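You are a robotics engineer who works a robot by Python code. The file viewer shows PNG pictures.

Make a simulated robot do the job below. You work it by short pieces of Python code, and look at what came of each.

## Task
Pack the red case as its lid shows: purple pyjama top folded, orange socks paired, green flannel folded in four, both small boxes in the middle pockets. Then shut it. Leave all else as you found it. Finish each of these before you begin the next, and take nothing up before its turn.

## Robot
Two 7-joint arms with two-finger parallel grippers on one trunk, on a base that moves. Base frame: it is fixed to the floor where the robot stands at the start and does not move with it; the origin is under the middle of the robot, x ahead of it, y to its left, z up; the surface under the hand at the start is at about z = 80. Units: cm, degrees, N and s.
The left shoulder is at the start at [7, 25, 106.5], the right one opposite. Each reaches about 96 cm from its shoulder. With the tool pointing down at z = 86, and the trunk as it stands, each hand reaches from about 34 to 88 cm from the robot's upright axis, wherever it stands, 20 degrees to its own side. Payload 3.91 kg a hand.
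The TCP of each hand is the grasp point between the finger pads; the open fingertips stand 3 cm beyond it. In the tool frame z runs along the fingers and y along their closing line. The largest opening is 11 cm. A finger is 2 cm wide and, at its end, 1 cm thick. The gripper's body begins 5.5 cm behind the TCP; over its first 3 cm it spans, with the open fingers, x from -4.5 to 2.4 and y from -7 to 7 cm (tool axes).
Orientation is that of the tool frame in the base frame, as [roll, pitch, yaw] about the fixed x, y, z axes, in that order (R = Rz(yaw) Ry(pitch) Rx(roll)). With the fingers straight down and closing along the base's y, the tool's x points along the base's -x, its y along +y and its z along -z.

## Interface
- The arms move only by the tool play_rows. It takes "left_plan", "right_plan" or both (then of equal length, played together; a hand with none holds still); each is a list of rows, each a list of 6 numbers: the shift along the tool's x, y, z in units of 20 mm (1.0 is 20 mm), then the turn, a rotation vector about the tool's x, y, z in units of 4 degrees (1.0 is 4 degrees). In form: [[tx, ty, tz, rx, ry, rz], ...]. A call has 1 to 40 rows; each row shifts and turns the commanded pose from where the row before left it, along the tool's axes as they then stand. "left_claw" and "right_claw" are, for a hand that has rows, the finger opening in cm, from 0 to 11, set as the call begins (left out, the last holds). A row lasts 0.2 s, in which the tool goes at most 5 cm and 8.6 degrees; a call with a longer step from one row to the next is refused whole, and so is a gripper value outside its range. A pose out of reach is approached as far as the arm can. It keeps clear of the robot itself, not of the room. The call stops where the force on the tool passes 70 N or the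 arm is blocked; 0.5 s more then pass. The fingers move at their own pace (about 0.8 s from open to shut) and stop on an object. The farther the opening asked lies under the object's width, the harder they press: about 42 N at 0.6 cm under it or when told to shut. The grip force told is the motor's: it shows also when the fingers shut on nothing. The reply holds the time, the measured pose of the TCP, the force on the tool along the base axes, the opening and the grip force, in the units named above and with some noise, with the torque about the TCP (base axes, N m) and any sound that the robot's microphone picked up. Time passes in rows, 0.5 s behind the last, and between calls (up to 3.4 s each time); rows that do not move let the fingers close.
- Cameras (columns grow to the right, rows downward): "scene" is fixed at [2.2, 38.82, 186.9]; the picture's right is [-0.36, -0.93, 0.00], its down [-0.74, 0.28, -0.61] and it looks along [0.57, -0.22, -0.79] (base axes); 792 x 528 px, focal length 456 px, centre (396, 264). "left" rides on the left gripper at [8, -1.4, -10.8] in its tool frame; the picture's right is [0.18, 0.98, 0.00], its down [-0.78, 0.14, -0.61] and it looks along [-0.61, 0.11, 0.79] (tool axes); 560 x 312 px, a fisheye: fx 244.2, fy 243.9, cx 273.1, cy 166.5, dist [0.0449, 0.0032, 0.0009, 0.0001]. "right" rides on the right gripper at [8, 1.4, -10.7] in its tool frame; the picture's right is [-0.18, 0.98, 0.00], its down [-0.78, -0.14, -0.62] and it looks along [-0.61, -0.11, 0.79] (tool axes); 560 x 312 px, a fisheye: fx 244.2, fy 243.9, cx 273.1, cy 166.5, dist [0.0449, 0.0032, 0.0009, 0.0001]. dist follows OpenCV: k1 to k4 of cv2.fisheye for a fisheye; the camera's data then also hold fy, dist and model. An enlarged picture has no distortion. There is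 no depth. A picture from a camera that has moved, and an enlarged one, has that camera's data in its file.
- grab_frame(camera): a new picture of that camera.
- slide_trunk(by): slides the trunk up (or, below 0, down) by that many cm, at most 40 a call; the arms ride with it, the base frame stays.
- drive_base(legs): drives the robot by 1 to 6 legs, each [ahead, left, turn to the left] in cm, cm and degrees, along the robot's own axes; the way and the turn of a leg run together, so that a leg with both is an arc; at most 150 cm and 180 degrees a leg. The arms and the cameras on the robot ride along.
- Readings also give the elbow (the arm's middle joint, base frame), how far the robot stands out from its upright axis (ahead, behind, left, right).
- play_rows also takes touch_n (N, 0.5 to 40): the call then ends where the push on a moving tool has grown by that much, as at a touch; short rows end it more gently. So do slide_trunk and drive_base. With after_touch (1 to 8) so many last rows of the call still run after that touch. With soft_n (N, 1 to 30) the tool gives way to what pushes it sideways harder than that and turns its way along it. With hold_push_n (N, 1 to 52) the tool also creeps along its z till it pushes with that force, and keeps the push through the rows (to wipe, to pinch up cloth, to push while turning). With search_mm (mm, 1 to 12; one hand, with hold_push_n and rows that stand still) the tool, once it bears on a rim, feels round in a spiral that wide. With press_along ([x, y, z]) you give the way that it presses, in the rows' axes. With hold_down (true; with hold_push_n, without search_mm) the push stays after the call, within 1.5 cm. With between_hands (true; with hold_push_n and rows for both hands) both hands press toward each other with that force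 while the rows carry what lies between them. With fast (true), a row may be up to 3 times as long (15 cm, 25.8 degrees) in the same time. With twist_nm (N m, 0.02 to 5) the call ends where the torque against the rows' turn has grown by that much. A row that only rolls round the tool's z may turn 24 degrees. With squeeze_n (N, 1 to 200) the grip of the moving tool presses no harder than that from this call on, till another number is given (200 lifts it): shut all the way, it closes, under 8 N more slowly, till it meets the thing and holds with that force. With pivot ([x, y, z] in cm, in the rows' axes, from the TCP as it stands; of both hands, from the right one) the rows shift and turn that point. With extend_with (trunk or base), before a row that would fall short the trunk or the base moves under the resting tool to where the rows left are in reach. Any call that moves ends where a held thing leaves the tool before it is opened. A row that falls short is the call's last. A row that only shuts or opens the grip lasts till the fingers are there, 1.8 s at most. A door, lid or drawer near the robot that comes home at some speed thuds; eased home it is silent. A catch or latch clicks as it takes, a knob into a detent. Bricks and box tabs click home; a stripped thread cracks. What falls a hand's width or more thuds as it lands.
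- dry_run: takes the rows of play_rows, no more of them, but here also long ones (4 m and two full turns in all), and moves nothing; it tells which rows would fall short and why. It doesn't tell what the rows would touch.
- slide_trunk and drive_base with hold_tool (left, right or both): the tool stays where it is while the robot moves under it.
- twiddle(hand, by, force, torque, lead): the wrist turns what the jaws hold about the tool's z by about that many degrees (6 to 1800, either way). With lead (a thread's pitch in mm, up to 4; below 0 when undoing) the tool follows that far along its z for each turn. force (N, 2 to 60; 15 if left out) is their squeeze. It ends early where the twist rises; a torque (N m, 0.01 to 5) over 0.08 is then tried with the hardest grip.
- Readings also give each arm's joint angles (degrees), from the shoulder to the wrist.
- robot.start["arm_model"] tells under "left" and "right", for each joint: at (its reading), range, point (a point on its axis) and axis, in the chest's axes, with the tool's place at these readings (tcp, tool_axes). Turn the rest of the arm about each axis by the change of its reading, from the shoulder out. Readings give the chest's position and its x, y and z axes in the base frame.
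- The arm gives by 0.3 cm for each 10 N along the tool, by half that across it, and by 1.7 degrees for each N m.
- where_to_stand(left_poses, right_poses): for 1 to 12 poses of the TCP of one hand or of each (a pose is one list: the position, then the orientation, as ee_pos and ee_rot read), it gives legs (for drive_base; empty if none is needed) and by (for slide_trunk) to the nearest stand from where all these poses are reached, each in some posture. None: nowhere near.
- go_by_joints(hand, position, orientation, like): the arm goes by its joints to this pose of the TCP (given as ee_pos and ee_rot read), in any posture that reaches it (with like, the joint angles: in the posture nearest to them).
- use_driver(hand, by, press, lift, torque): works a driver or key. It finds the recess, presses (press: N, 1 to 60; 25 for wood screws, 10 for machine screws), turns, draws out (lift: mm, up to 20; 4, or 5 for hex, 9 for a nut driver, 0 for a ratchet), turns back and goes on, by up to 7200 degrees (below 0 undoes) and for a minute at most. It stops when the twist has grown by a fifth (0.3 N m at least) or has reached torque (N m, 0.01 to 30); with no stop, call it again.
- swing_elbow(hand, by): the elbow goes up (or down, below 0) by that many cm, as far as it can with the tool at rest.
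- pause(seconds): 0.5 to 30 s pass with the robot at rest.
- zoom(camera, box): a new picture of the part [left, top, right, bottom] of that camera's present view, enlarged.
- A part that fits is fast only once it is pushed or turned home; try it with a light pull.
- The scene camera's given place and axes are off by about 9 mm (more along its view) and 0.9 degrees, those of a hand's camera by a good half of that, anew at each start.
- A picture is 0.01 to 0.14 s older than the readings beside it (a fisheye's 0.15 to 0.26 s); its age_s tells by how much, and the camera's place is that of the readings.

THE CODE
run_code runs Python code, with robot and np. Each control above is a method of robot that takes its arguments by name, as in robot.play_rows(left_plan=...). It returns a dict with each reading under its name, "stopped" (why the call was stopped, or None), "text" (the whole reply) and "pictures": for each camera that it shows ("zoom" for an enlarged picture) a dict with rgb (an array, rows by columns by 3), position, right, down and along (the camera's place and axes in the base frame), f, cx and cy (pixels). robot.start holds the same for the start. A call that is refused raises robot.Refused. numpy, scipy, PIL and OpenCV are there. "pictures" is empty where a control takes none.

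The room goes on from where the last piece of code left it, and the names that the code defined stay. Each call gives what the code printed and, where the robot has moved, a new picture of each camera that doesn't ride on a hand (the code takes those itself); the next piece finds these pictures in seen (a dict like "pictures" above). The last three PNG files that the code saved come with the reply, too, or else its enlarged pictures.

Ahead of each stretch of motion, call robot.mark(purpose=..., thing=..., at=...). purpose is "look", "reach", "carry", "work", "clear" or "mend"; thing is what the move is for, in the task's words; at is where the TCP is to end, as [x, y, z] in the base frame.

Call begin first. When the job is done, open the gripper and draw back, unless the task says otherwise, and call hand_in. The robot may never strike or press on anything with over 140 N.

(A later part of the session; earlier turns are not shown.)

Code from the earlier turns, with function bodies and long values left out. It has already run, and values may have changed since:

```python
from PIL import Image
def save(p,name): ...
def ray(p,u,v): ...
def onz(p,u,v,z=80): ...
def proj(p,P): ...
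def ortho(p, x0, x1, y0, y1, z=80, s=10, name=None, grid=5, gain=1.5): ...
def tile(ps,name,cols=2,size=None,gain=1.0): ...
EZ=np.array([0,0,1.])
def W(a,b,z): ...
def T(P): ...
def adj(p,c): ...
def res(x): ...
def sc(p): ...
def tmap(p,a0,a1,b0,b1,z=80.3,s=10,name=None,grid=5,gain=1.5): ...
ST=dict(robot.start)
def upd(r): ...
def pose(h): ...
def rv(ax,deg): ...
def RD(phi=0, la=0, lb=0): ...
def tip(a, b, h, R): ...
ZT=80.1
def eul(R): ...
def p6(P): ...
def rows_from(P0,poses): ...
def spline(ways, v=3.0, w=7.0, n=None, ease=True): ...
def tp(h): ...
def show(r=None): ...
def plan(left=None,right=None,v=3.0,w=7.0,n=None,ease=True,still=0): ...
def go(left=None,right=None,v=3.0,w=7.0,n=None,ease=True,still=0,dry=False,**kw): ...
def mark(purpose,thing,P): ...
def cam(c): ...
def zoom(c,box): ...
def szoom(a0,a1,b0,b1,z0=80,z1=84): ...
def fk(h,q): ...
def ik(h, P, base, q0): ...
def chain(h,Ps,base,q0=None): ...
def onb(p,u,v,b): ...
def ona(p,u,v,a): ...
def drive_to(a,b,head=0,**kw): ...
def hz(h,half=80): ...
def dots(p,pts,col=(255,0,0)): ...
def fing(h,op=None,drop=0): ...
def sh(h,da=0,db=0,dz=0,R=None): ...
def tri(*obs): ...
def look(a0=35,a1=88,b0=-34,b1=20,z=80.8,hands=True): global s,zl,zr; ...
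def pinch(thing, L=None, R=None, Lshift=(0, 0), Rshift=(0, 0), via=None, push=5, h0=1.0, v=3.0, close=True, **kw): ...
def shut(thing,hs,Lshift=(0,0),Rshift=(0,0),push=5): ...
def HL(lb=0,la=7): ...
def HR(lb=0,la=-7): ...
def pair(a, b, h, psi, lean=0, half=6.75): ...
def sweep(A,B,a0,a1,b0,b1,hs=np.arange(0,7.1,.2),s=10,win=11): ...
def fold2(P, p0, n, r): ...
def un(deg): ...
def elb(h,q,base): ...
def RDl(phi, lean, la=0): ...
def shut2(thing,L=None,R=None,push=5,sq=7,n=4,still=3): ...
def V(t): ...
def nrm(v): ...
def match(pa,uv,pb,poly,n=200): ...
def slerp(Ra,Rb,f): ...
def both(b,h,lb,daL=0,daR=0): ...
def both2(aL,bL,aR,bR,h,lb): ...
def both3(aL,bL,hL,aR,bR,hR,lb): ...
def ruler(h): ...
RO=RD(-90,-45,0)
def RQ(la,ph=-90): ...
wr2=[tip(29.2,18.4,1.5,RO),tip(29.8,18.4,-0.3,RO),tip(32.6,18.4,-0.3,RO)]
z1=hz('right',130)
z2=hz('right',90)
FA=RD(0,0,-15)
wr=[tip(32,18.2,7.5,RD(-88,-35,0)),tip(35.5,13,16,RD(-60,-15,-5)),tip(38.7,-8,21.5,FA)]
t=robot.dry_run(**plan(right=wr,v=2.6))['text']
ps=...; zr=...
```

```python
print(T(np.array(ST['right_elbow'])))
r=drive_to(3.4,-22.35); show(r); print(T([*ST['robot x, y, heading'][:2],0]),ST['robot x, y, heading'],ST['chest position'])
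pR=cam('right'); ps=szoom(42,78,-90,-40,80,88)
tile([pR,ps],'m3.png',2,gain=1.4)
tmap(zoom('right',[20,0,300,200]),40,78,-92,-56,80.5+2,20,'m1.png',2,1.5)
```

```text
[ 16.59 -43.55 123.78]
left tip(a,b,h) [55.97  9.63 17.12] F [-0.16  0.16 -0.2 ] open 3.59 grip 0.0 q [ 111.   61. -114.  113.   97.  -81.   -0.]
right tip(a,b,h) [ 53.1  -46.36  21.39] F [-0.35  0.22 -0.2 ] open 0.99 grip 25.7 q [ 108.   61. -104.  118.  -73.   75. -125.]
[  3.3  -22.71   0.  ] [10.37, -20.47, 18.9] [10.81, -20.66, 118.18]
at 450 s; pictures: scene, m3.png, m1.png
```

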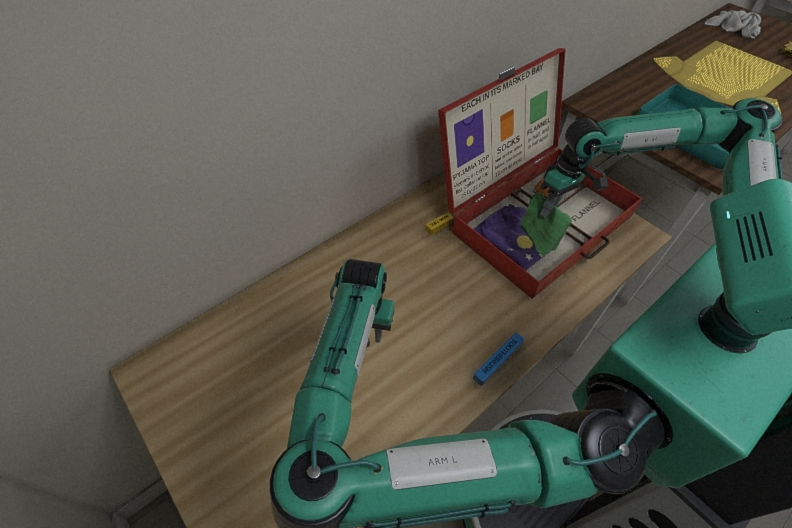

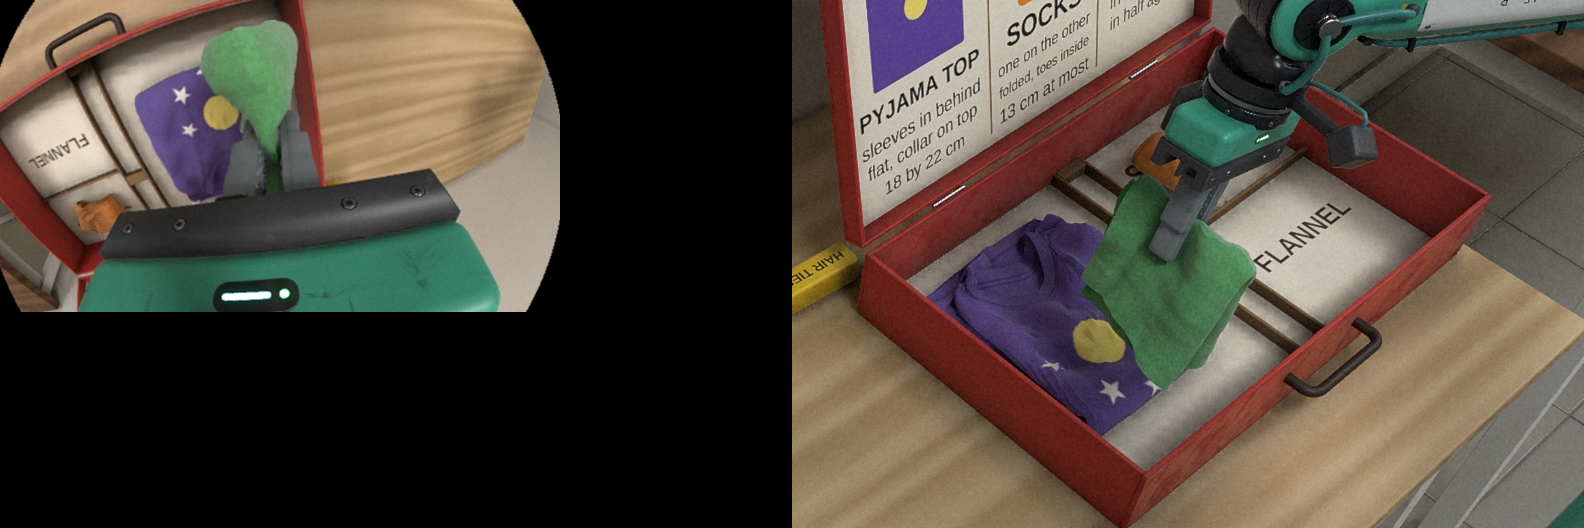

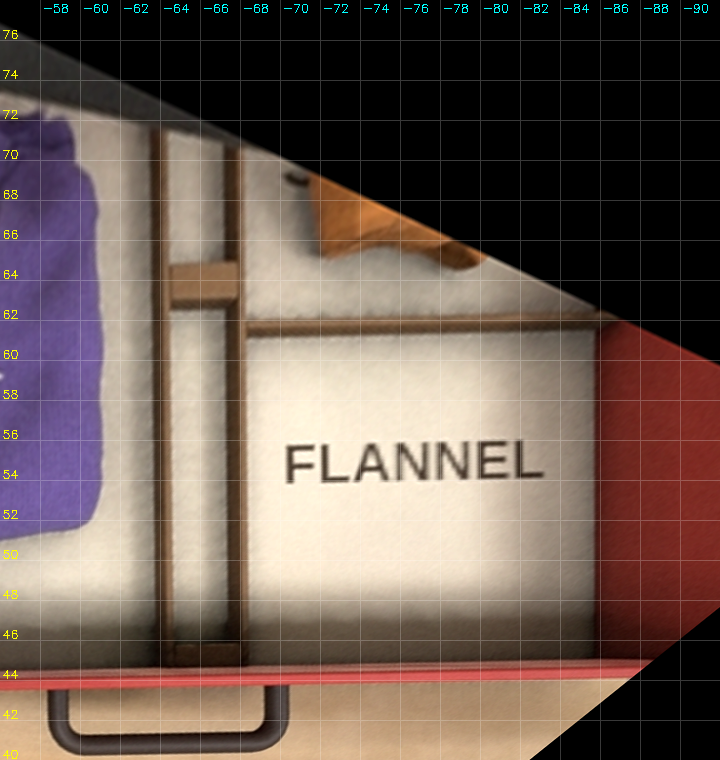

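```python
def FB(lb): return RD(0,0,lb)
wr=[tip(53.2,-60,15.0,FB(-22)),tip(53.2,-68.5,11.2,FB(-27)),tip(53.2,-73.7,8.4,FB(-28)),tip(53.2,-77.8,6.2,FB(-24)),tip(53.2,-80.2,4.4,FB(-18))]
t=robot.dry_run(**plan(right=wr+[tip(53.2,-81.3,1.9,FB(-11))],v=2))['text']; print(t[:300])
if 'every row' in t:
    mark('carry','green flannel',tip(53.2,-81.3,1.9,FB(-11)))
    r=go(right=wr,v=2.0,still=1)
    zr=zoom('right',[150,0,430,230]); ps=szoom(43,64,-88,-64,80,86)
    tile([zr,ps],'m3.png',2,gain=1.6)
    tmap(zr,42,66,-90,-62,81,24,'m1.png',2,1.5)
```

```text
right hand would fall short: row 19, 20, 21, 22 (row 19: joint 7 at its end (1 is at the shoulder); short by 1.7 cm and 2.0 degrees; another posture of the arm reaches the last pose; with extend_with the robot looks for a place from which the rows are in reach)
at 453 s; pictures: scene
```

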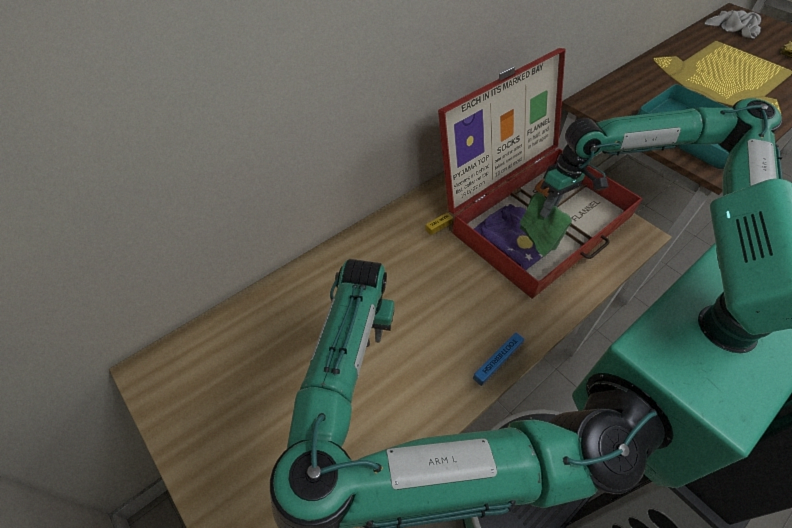

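```python
chain('right',wr+[tip(53.2,-81.3,1.9,FB(-11)),tip(53.2,-84,2.5,FB(0))],(3.3,-33,0,118.2))
print('boxes')
chain('right',[tip(37.3,-17,0.6,RD(-90)),tip(54,-66.4,1,RD(0)),tip(80,-36,0.6,RD(-90)),tip(69.5,-66.4,1,RD(0))],(3.3,-33,0,118.2));
```

```text
right [ 53.2  -61.12  97.88] [ 100.   67. -107.  116.  -74.   66. -137.] err 0.00
right [ 53.2  -69.86  93.97] [  95.   76. -108.  108.  -68.   65. -156.] err 0.00
right [ 53.2  -75.11  91.15] [  93.   78. -109.  102.  -65.   65. -166.] err 0.00
right [ 53.2  -79.02  89.04] [  92.   79. -110.   99.  -68.   66. -169.] err 0.00
right [ 53.2  -81.13  87.35] [  92.   79. -111.   98.  -74.   65. -167.] err 0.00
right [ 53.2  -81.87  84.94] [  91.   77. -113.   99.  -82.   64. -162.] err 0.00
right [ 53.2 -84.   85.6] [  93.   77. -114.  101.  -93.   69. -155.] err 0.00
boxes
right [ 37.3 -17.   83.7] [  78.   -7. -105.  102. -104.   80.   21.] err 0.00
right [ 54.  -66.4  84.1] [  89.   61. -112.  110.  -99.   68. -128.] err 0.00
right [ 80.  -36.   83.7] [  81.   -2. -102.   33.  -86.   76.  -55.] err 0.00
right [ 69.5 -66.4  84.1] [  85.   45. -105.   79.  -90.   71. -145.] err 0.00
at 453 s; pictures: none, as the robot has not moved
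```

```python
r=drive_to(3.3,-33.5); show(r); print(T([*ST['robot x, y, heading'][:2],0]),ST['robot x, y, heading'])
wr=[tip(53.2,-63,14.4,FB(-22)),tip(53.2,-68.7,11.0,FB(-26)),tip(53.2,-73.7,8.4,FB(-26)),tip(53.2,-77.8,6.2,FB(-22)),tip(53.2,-80.2,4.4,FB(-17))]
t=robot.dry_run(**plan(right=wr+[tip(53.2,-81.3,1.9,FB(-11))],v=2))['text']; print(t[:300])
if 'every row' in t:
    r=go(right=wr,v=1.9,still=1)
    zr=zoom('right',[150,0,430,230]); ps=szoom(43,64,-88,-64,80,86)
    tile([zr,ps],'m3.png',2,gain=1.6)
    tmap(zr,42,66,-90,-62,81,24,'m1.png',2,1.5)
```

```text
left tip(a,b,h) [56.13 -1.82 17.16] F [-0.54  0.29 -0.2 ] open 3.59 grip 0.1 q [ 111.   61. -114.  113.   97.  -81.   -0.]
right tip(a,b,h) [ 52.77 -57.76  21.41] F [-0.19 -0.25  0.  ] open 0.99 grip 26.2 q [ 108.   61. -104.  118.  -73.   75. -125.]
[  2.68 -34.02   0.  ] [13.39, -31.39, 18.1]
every row is in reach
left tip(a,b,h) [56.11 -1.71 17.13] F [-0.28  0.1  -0.2 ] open 3.59 grip 0.1 q [ 111.   61. -114.  113.   97.  -81.   -0.]
right tip(a,b,h) [ 53.15 -80.02   4.49] F [-0.47  0.16  0.6 ] open 0.99 grip 25.3 q [  90.   78. -109.  100.  -76.   66. -164.]
at 463 s; pictures: scene, m3.png, m1.png
```

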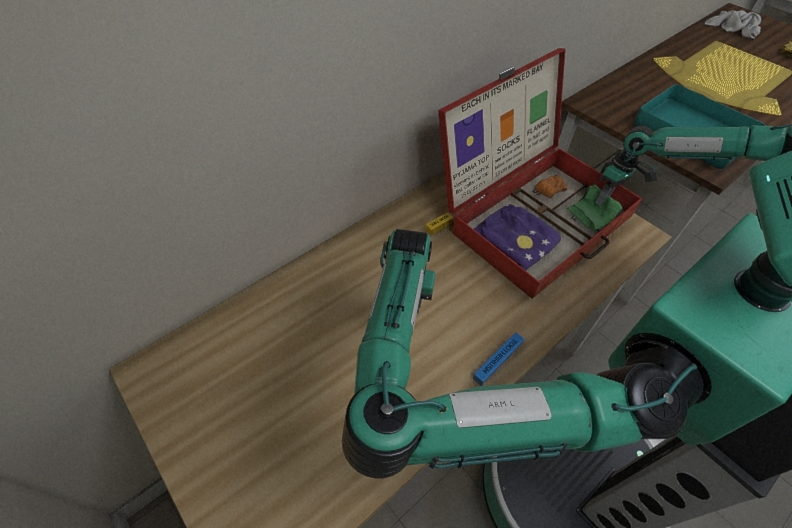

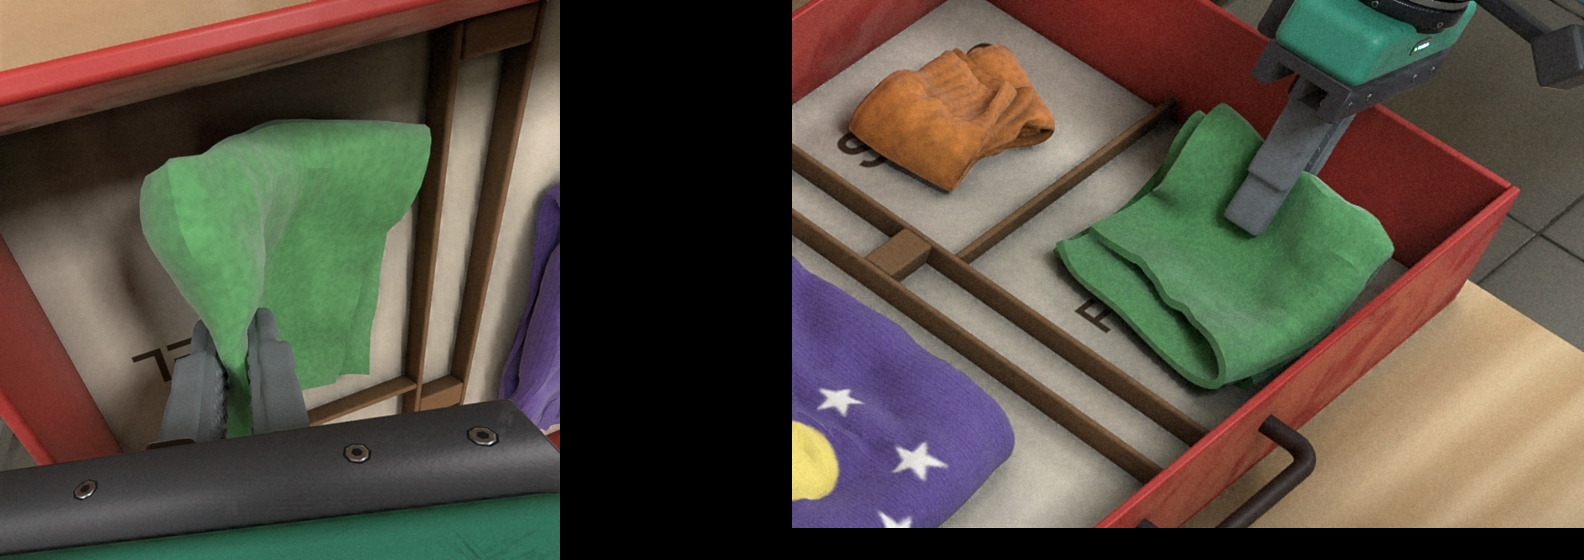

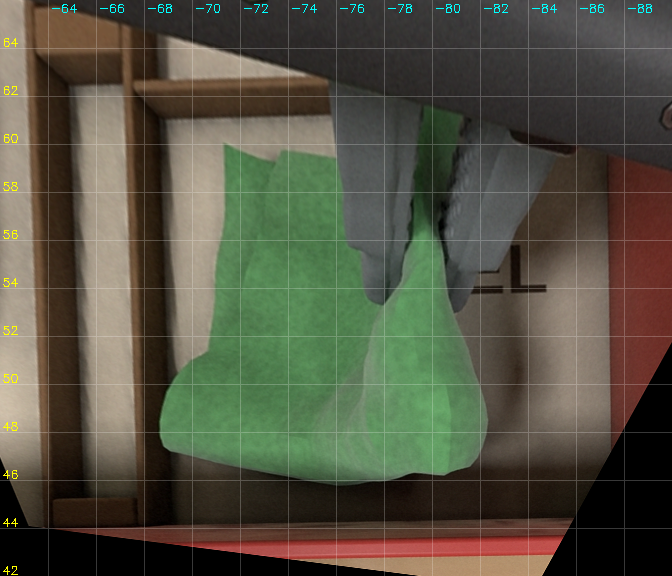

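```python
r=go(right=[tip(53.1,-81.0,3.0,FB(-14)),tip(53.1,-81.3,1.7,FB(-11))],v=1.1)
z1=zoom('right',[150,0,430,230])
mark('clear','green flannel',tip(53.1,-82.0,2.2,FB(-7)))
r=go(right=[tip(53.1,-81.8,2.0,FB(-8))],n=4,right_claw=5.0,squeeze_n=200,still=1)
zr=zoom('right',[150,0,430,230]); ps=szoom(43,64,-88,-66,80,84)
tile([z1,zr],'m3.png',2,gain=1.6); tile([ps],'m2.png',1,gain=1.7)
```

```text
left tip(a,b,h) [56.05 -1.66 17.12] F [-0.51  0.06 -0.1 ] open 3.59 grip 0.1 q [ 111.   61. -114.  113.   97.  -81.   -0.]
right tip(a,b,h) [ 53.15 -81.34   2.19] F [-1.36 -0.91 11.  ] open 1.01 grip 27.2 q [  91.   77. -113.  100.  -83.   64. -161.]
left tip(a,b,h) [56.12 -1.66 17.12] F [-0.44  0.25 -0.2 ] open 3.59 grip 0.1 q [ 111.   61. -114.  113.   97.  -81.   -0.]
right tip(a,b,h) [ 53.12 -81.66   1.68] F [1.68 1.54 4.5 ] open 5.04 grip 0.9 q [  91.   76. -113.  101.  -86.   65. -158.]
at 467 s; pictures: scene, m3.png, m2.png
```

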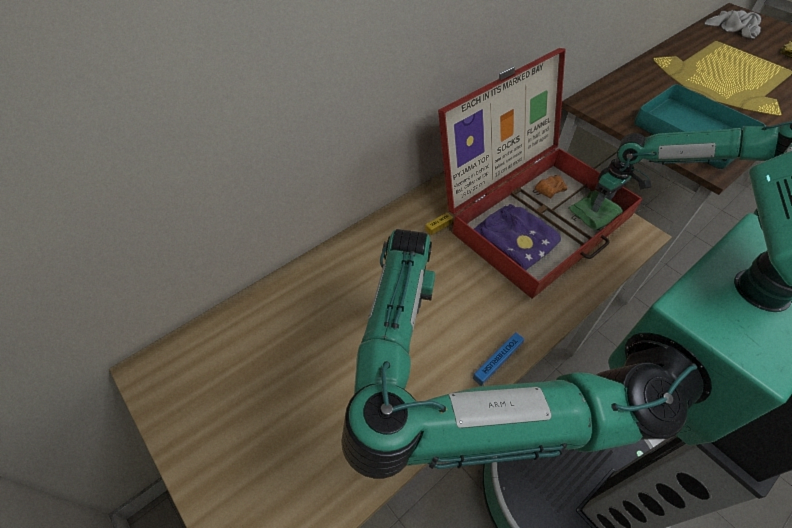

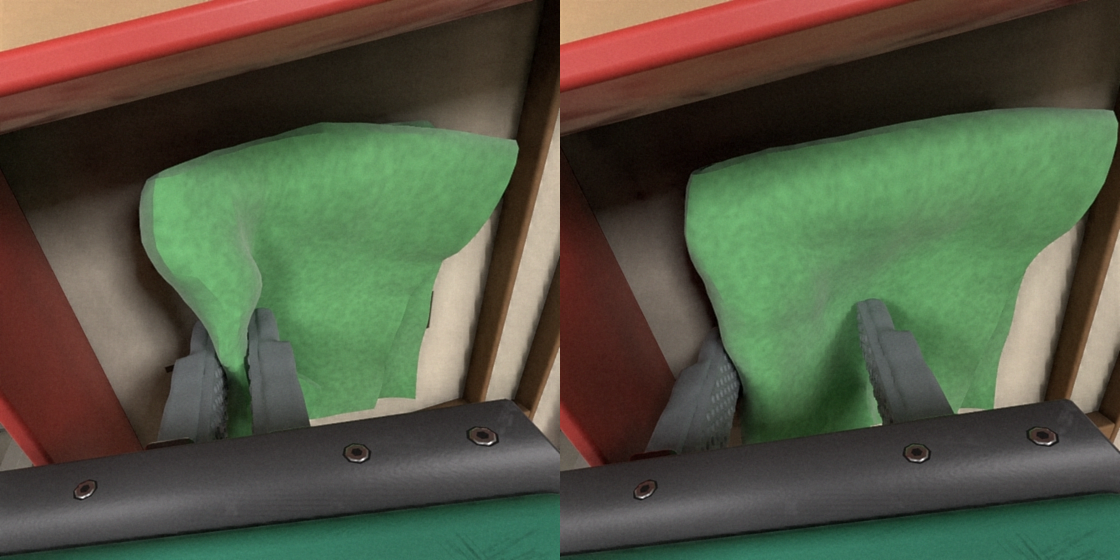

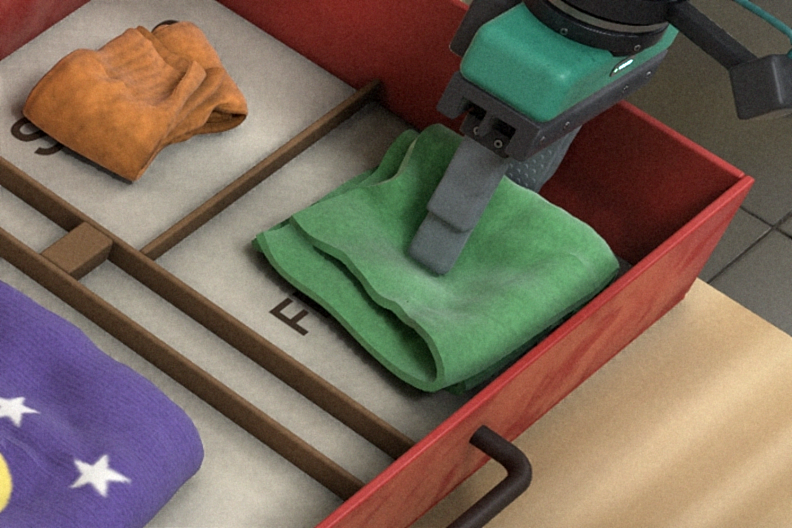

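```python
mark('clear','green flannel',tip(53.1,-80,8,FB(0)))
r=go(right=[tip(53.1,-82.3,3.6,FB(-4)),tip(53.1,-82.2,6.0,FB(-1)),tip(53.1,-80.5,8.5,FB(0))],v=1.6,still=1)
zr=zoom('right',[170,0,430,200]); ps=szoom(43,64,-88,-66,80,84)
tile([zr,ps],'m3.png',2,gain=1.7)
tmap(zr,42,66,-90,-62,81.5,24,'m1.png',2,1.7); tmap(ps,42,66,-90,-62,81.5,24,'m2.png',2,1.7)
```

```text
left tip(a,b,h) [56.12 -1.7  17.12] F [-0.25  0.19 -0.3 ] open 3.59 grip 0.0 q [ 111.   61. -114.  113.   97.  -81.   -0.]
right tip(a,b,h) [ 53.05 -80.59   8.37] F [-0.69  0.76  0.6 ] open 5.02 grip 0.2 q [  96.   76. -109.  108.  -93.   78. -149.]
at 469 s; pictures: scene, m3.png, m1.png, m2.png
```

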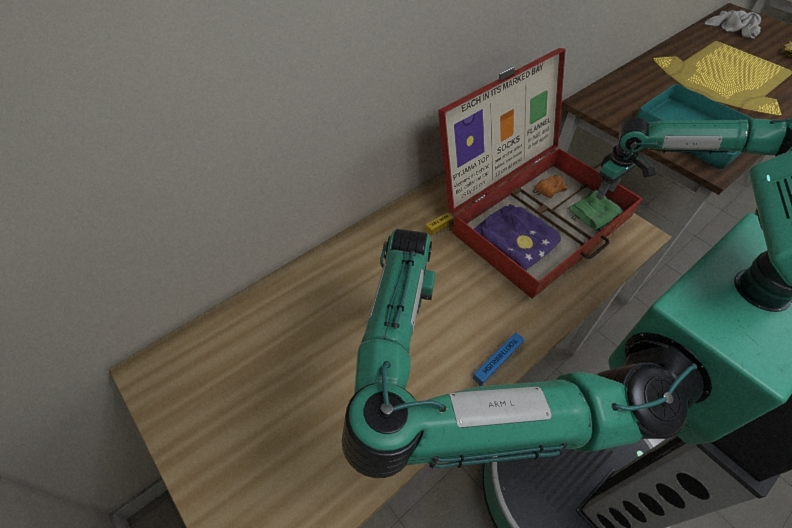

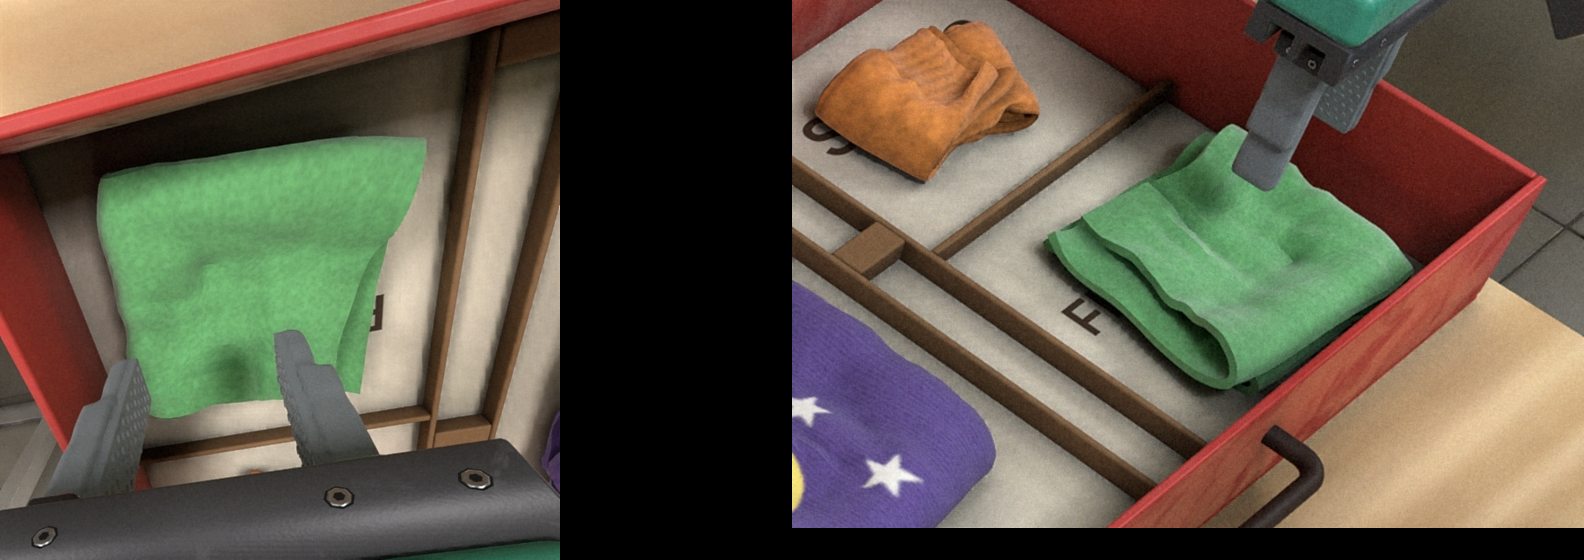

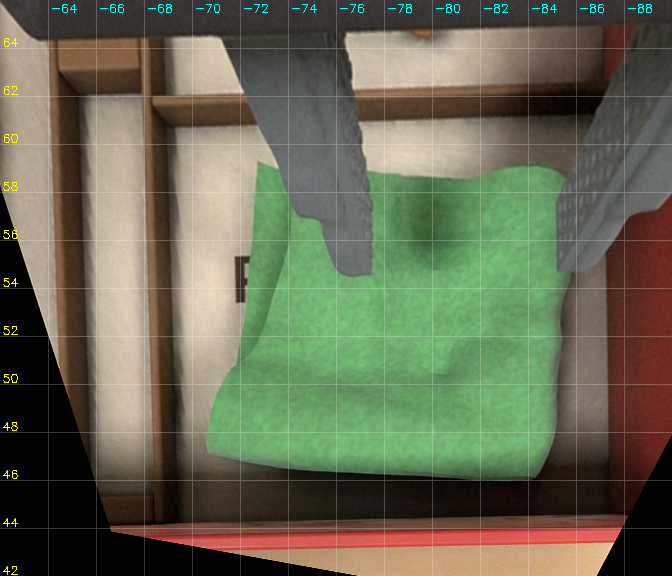

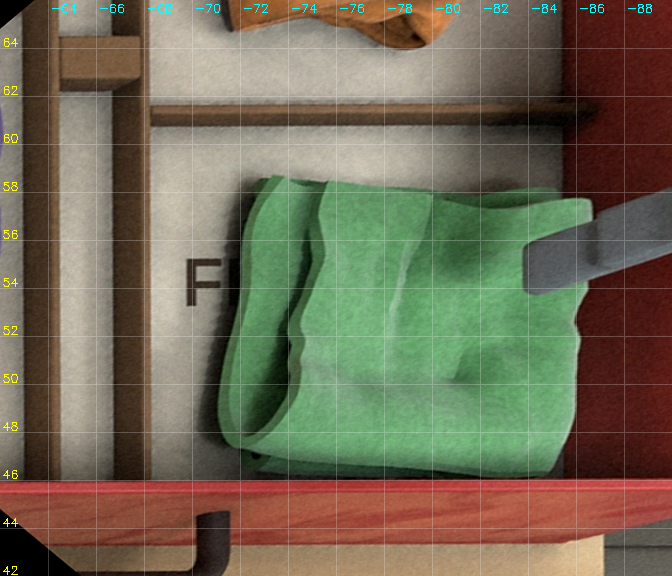

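```python
print('T2 corner',tri((zr,361,393),(ps,262,232)),'B2 corner',tri((zr,337,385),(ps,298,208)))
print('tube end', match(zr,(426,140),ps,[(428,387),(442,375),(440,350),(425,330)]), match(zr,(390,238),ps,[(425,330),(400,312),(378,295),(360,275)]))
print('fold near', tri((zr,102,180),(ps,620,266)))
```

```text
T2 corner [ 58.44 -72.92   2.32   0.17] B2 corner [ 57.62 -74.47   3.07   0.21]
tube end (array([ 47.2, -71.2,   2.8,   0.1]), array([442., 375.])) (array([ 50.2, -72.4,   3.3,   0. ]), array([407., 317.]))
fold near [ 46.19 -84.03   2.22   0.04]
at 469 s; pictures: none, as the robot has not moved
```

```python
zp=zoom('right',[335,0,455,200]); sp=szoom(44,76,-69,-63,80,83)
sb=szoom(34,41,-28,-6,80,83); sy=szoom(76,84,-42,-29,80,83)
tile([zp,sp,sb,sy],'m3.png',2,gain=1.7)
print(zp['rgb'].shape)
```

```text
(560, 560, 3)
at 469 s; pictures: m3.png
```

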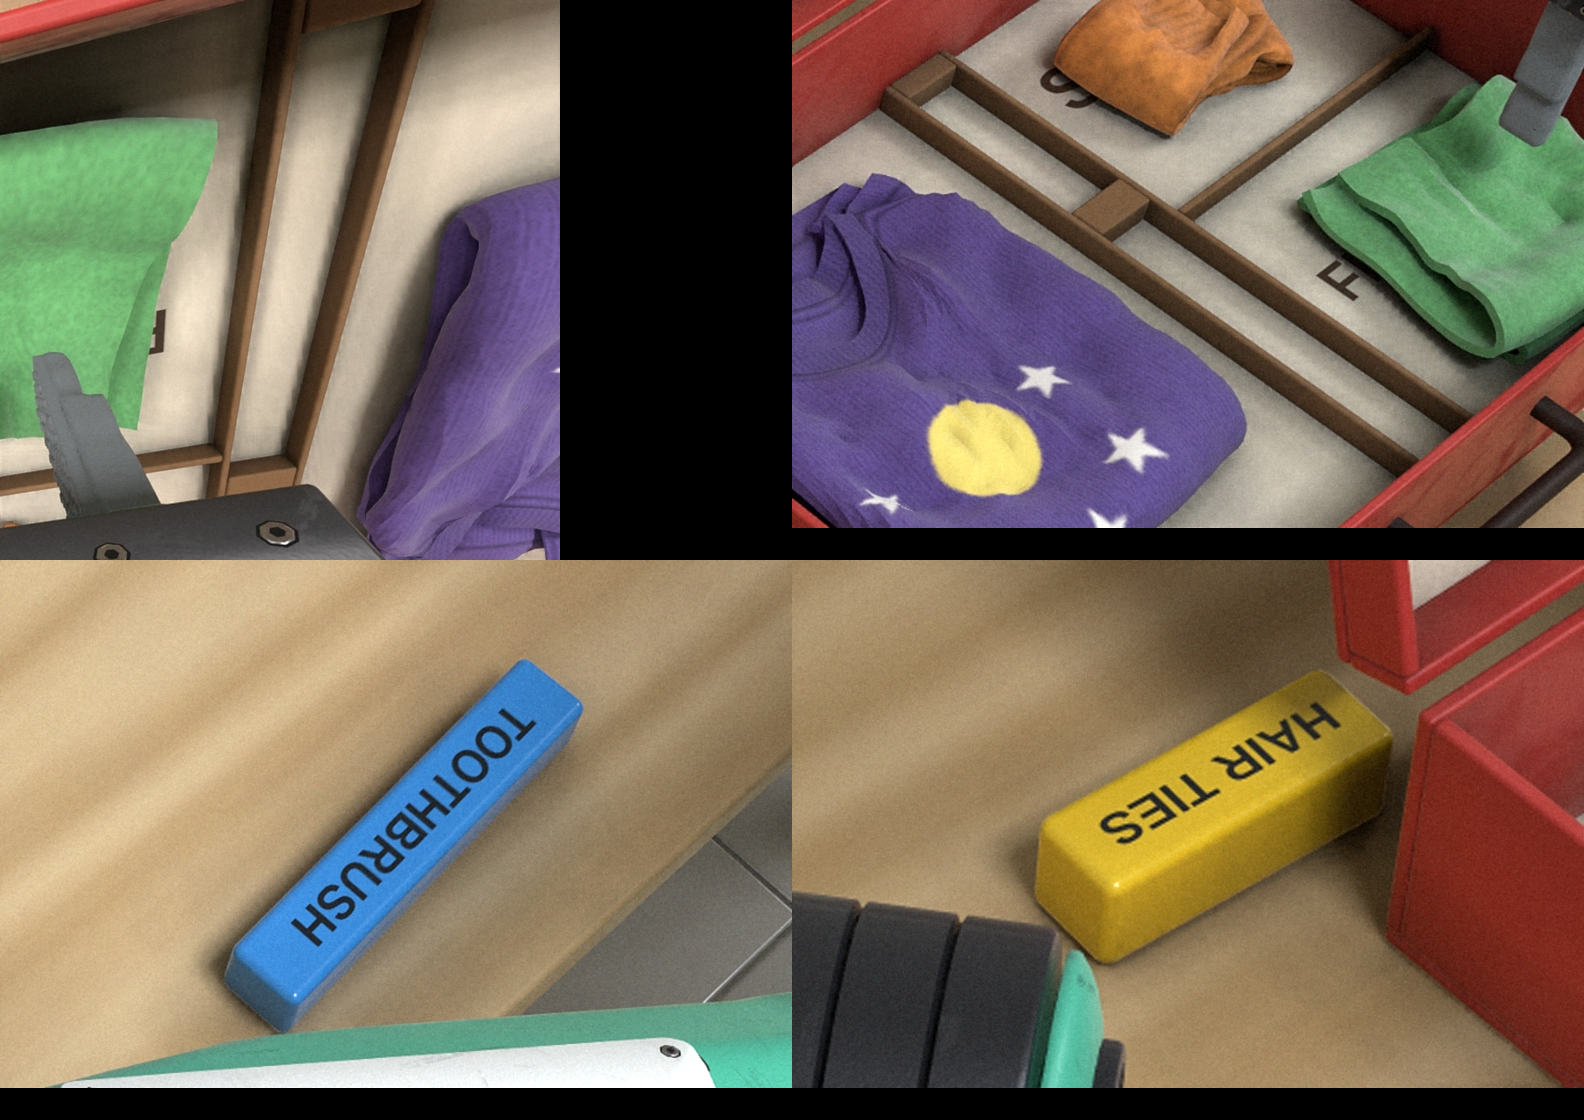

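```python
def height(p,top,bot,hb=0):
    B=onz(p,*bot,ZT+hb); hs=np.arange(0,6,.02); d=[np.linalg.norm(np.array(proj(p,B+EZ*h))-top) for h in hs]; i=int(np.argmin(d)); return hs[i],d[i]
print('tooth h',height(sb,(297,438),(288,472)))
print('hair h',height(sy,(324,326),(316,405)))
print('divider h',height(sp,(358,198),(351,222),0.4), height(sp,(93,90),(88,112),0.4))
for nm,p,pts,h in[('tooth',sb,[(523,96),(585,143),(297,440),(231,386)],2.0),('hair',sy,[(530,106),(602,170),(324,328),(246,265)],2.5),('block',sp,[(281,212),(325,178),(358,198),(313,232)],2.2),('far',sp,[(98,87),(148,53),(163,65),(116,100)],2.2)]:
    print(nm,[np.round(T(onz(p,*q,ZT+h))[:2],2) for q in pts])
print('block near top corners', tri((zp,229,477),(sp,358,198)), tri((zp,297,469),(sp,313,232)))
tmap(sp,44,76,-70,-62,82.3,30,'m1.png',1,1.8); tmap(zp,44,76,-70,-62,82.3,30,'m2.png',1,1.8)
a=np.array(Image.open('m1.png')); b=np.array(Image.open('m2.png')); tile([a,b],'m3.png',2)
import os; os.remove('m1.png'); os.remove('m2.png')
```

```text
tooth h (np.float64(2.82), np.float64(3.6528107735694877))
hair h (np.float64(2.82), np.float64(0.5151619306533298))
divider h (np.float64(1.46), np.float64(1.7142970493929117)) (np.float64(1.36), np.float64(0.9035279004977045))
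tooth [array([ 39.06, -25.14]), array([ 36.28, -25.41]), array([35.05, -8.78]), array([37.92, -8.45])]
hair [array([ 81.15, -40.73]), array([ 78.48, -40.6 ]), array([ 78.99, -31.94]), array([ 81.67, -31.86])]
block [array([ 64.09, -63.82]), array([ 64.2 , -66.97]), array([ 62.47, -67.12]), array([ 62.4 , -63.95])]
far [array([ 74.5 , -63.59]), array([ 74.53, -67.05]), array([ 73.57, -66.97]), array([ 73.41, -63.58])]
block near top corners [ 62.89 -67.85   1.55   0.11] [ 62.8  -64.57   1.66   0.14]
at 469 s; pictures: m3.png
```

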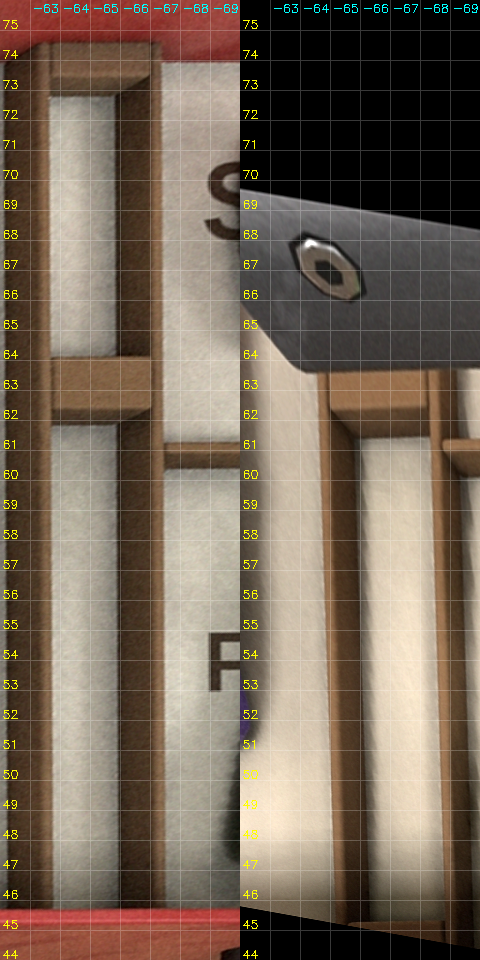

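```python
RT=RD(-86)
w1=[tip(53,-74,12,RD(-3)),tip(52,-65.5,13.5,RD(-10))]
w2=[tip(45,-42,14,RD(-48)),tip(37.5,-20,10,RD(-82)),tip(36.9,-16.55,6.5,RT)]
t=robot.dry_run(**plan(right=w1+w2,v=3.2))['text']; print(t[:300])
if 'every row' in t:
    mark('reach','toothbrush box',tip(36.9,-16.55,1.6,RT))
    r=go(right=w1,v=3)
    zp=zoom('right',[190,0,390,200]); pp1=cam('right')
    r=go(right=w2,v=3.4,still=1)
    zb=zoom('right',[160,0,380,220]); 
    tile([zp,zb],'m3.png',2,gain=1.5)
    tmap(zp,42,70,-72,-60,81.8,32,'m1.png',1,1.8)
    tmap(zb,31,43,-28,-6,82.9,36,'m2.png',1,1.5)
```

```text
every row is in reach
left tip(a,b,h) [56.12 -1.67 17.13] F [-0.47  0.16 -0.2 ] open 3.59 grip 0.1 q [ 111.   61. -114.  113.   97.  -81.   -0.]
right tip(a,b,h) [ 52.01 -65.42  13.5 ] F [0.03 0.09 0.2 ] open 5.02 grip 0.1 q [ 101.   64. -107.  120.  -89.   81. -115.]
left tip(a,b,h) [56.11 -1.57 17.05] F [-0.41  0.03 -0.2 ] open 3.59 grip 0.1 q [ 111.   61. -114.  113.   97.  -81.    0.]
right tip(a,b,h) [ 37.14 -16.52   6.4 ] F [-0.47  0.48  0.4 ] open 5.02 grip 0.1 q [  90.  -10. -105.  103.  -93.   76.   19.]
at 476 s; pictures: scene, m3.png, m1.png, m2.png
```

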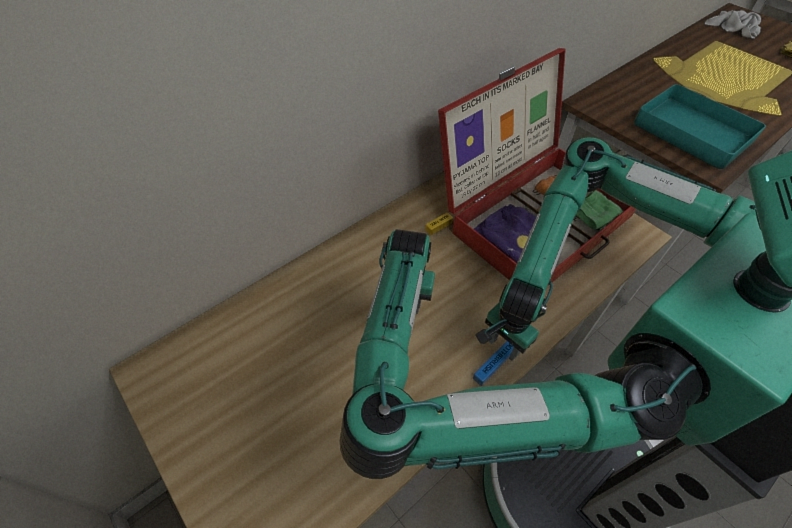

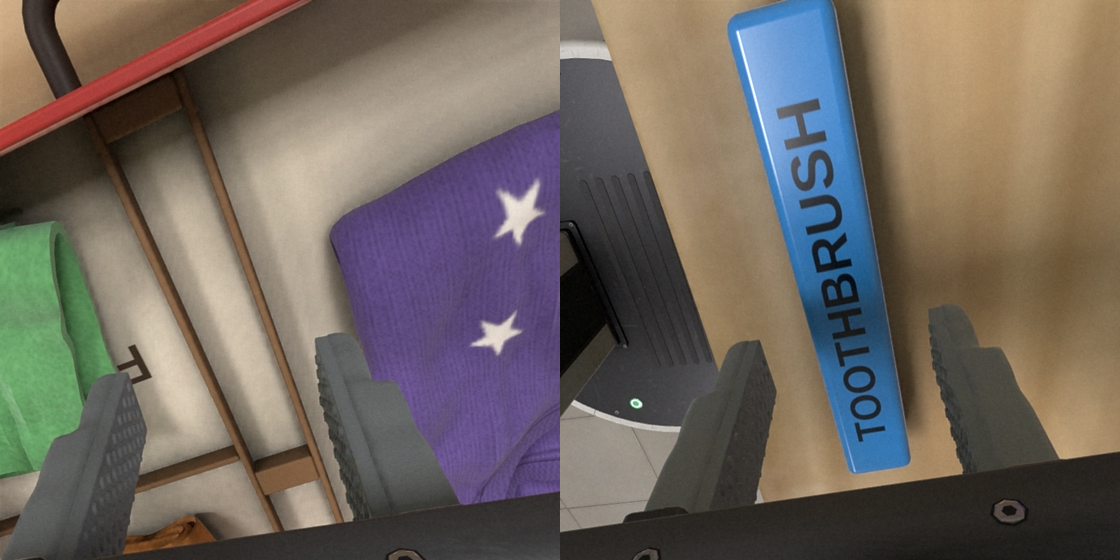

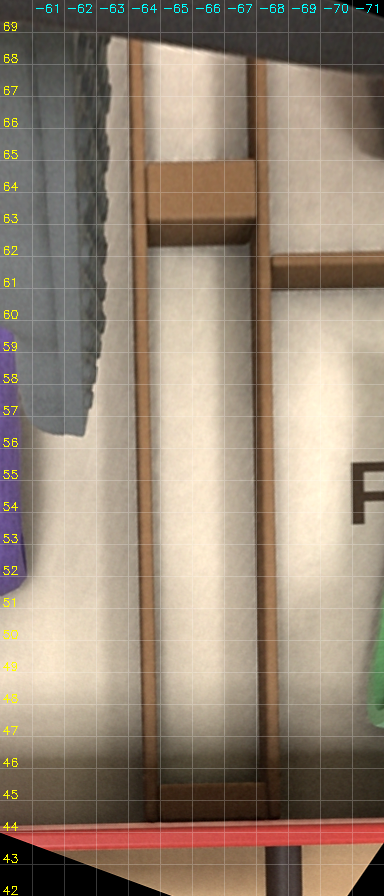

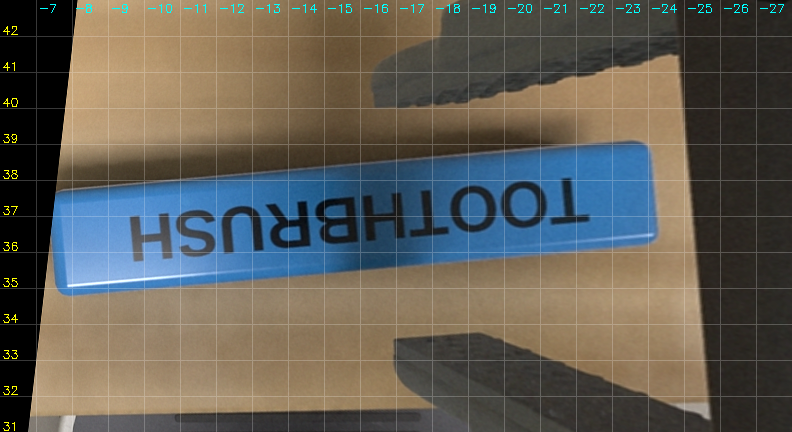

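```python
RT=RD(-85.6)
r=go(right=[tip(37.05,-16.45,1.9,RT)],v=1.6)
mark('work','toothbrush box',pose('right'))
r=upd(robot.play_rows(right_plan=[[0.]*6]*6,right_claw=0,squeeze_n=9)); show(r)
zb=zoom('right',[150,0,390,230]); tile([zb],'m3.png',1,gain=1.5)
tmap(zb,31,43,-28,-6,82.9,36,'m2.png',1,1.5)
```

```text
left tip(a,b,h) [56.1  -1.65 17.08] F [-0.25  0.19 -0.2 ] open 3.59 grip 0.1 q [ 111.   61. -114.  113.   97.  -81.   -0.]
right tip(a,b,h) [ 37.08 -16.45   3.15] F [ 3.02 -4.5  33.9 ] open 4.97 grip 0.1 q [  88.  -10. -108.  101.  -95.   73.   18.]
left tip(a,b,h) [56.03 -1.58 17.15] F [-0.28  0.1  -0.2 ] open 3.59 grip 0.0 q [ 111.   61. -114.  113.   97.  -81.   -0.]
right tip(a,b,h) [ 36.87 -16.34   3.2 ] F [-2.5  -1.16 33.2 ] open 1.94 grip 10.4 q [  88.  -11. -108.  102.  -95.   73.   18.]
at 483 s; pictures: scene, m3.png, m2.png
```

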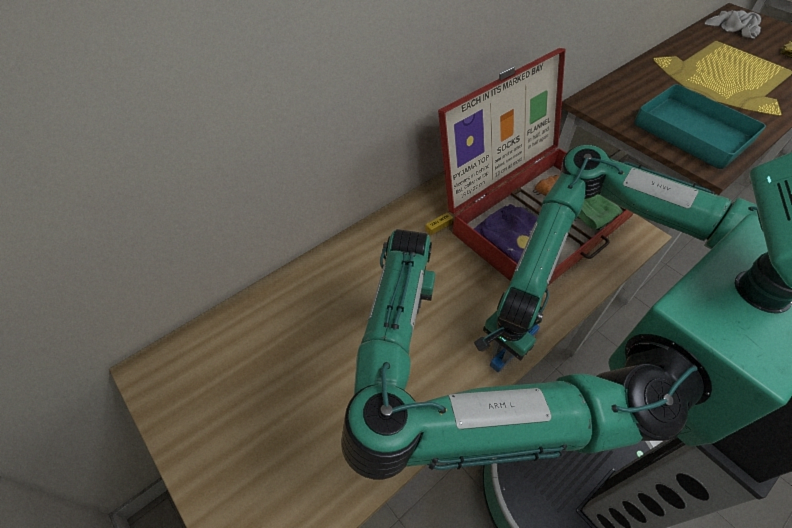

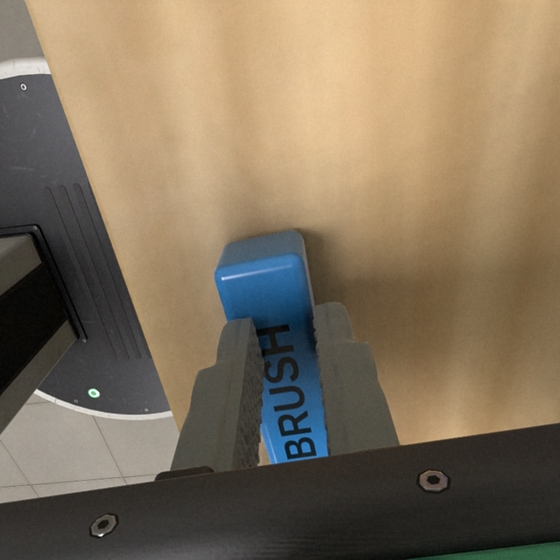

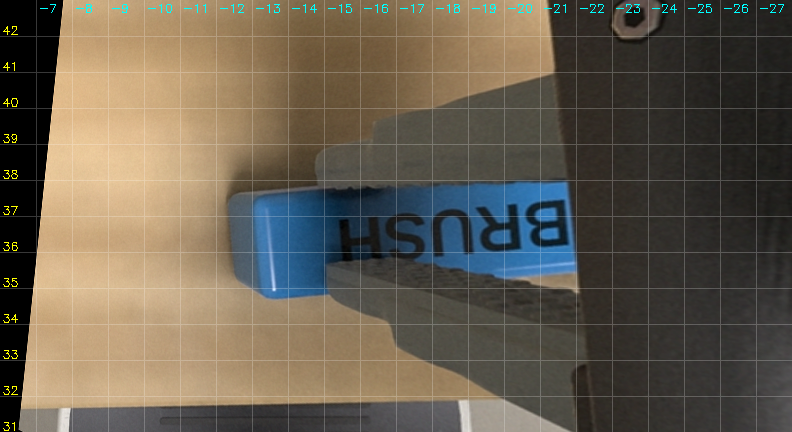

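```python
mark('mend','toothbrush box',tip(36.9,-16.4,6.4,RT))
r=go(right=[sh('right',0,0,4.5)],v=2,right_claw=2.3,still=1)
zb=zoom('right',[150,0,390,230]); sb=szoom(30,44,-34,-8,80,83); tile([zb,sb],'m3.png',2,gain=1.5)
tmap(zb,29,43,-32,-8,82.9,32,'m2.png',1,1.5)
tmap(sb,29,43,-32,-8,82.9,32,'m1.png',1,1.5)
```

```text
left tip(a,b,h) [56.1  -1.56 17.11] F [-0.47  0.16 -0.4 ] open 3.59 grip 0.1 q [ 111.   61. -114.  113.   97.  -81.    0.]
right tip(a,b,h) [ 36.95 -16.44   6.37] F [-0.41  0.03  0.5 ] open 2.33 grip 0.1 q [  91.  -10. -105.  104.  -93.   75.   19.]
at 485 s; pictures: scene, m3.png, m2.png, m1.png
```

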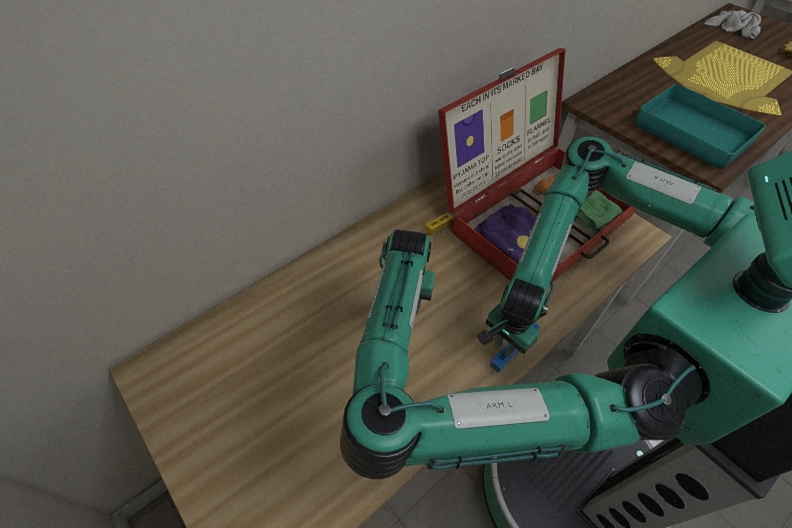

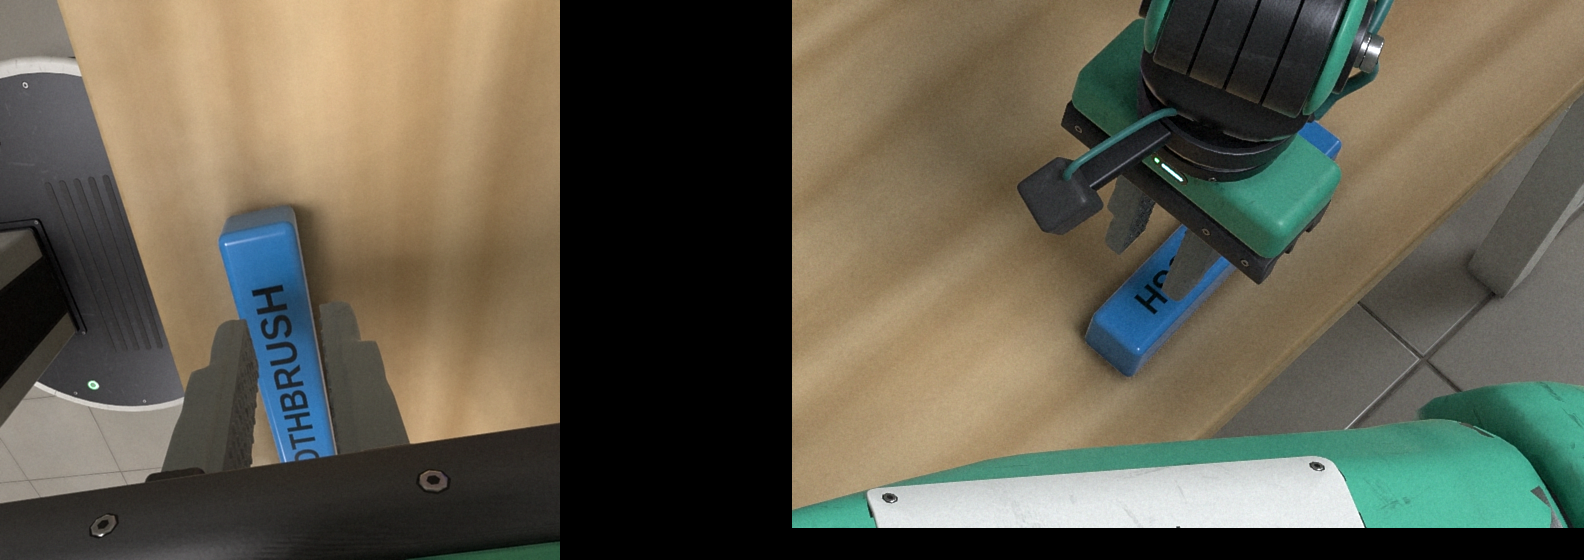

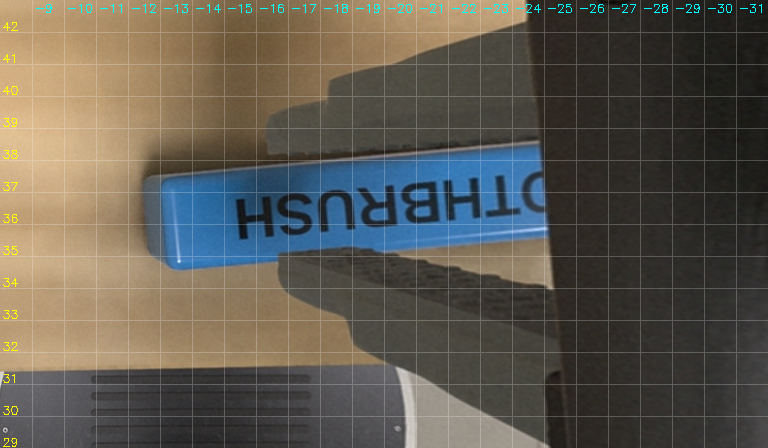

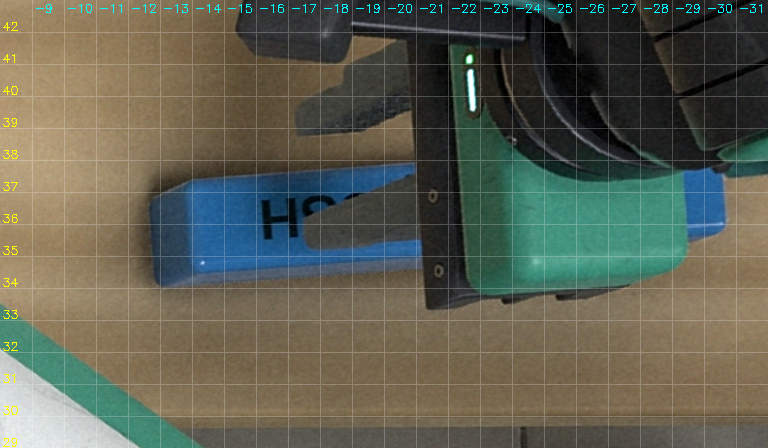

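```python
mark('mend','toothbrush box',tip(36.85,-22.05,1.9,RT))
r=go(right=[tip(36.85,-21.5,5.6,RT),tip(36.85,-22.05,4.3,RT)],v=2.2,right_claw=5.4)
zb0=zoom('right',[150,0,390,230])
r=go(right=[tip(36.85,-22.05,1.9,RT)],n=4,touch_n=5)
zb=zoom('right',[150,0,390,230]); tile([zb0,zb],'m3.png',2,gain=1.5)
tmap(zb,29,43,-32,-8,82.9,32,'m2.png',1,1.5)
```

```text
left tip(a,b,h) [56.1  -1.55 17.09] F [-0.35 -0.09 -0.3 ] open 3.59 grip 0.1 q [ 111.   61. -114.  113.   97.  -81.    0.]
right tip(a,b,h) [ 36.88 -22.01   4.34] F [-0.13  0.25  0.4 ] open 5.43 grip 0.1 q [  90.   -3. -108.  112.  -97.   73.   21.]
left tip(a,b,h) [56.1  -1.56 17.08] F [-0.47  0.16 -0.2 ] open 3.59 grip 0.2 q [ 111.   61. -114.  113.   97.  -81.    0.]
right tip(a,b,h) [ 36.84 -22.03   1.97] F [-0.25  0.82  0.6 ] open 5.43 grip 0.0 q [  88.   -4. -110.  110. -100.   72.   21.]
at 489 s; pictures: scene, m3.png, m2.png
```

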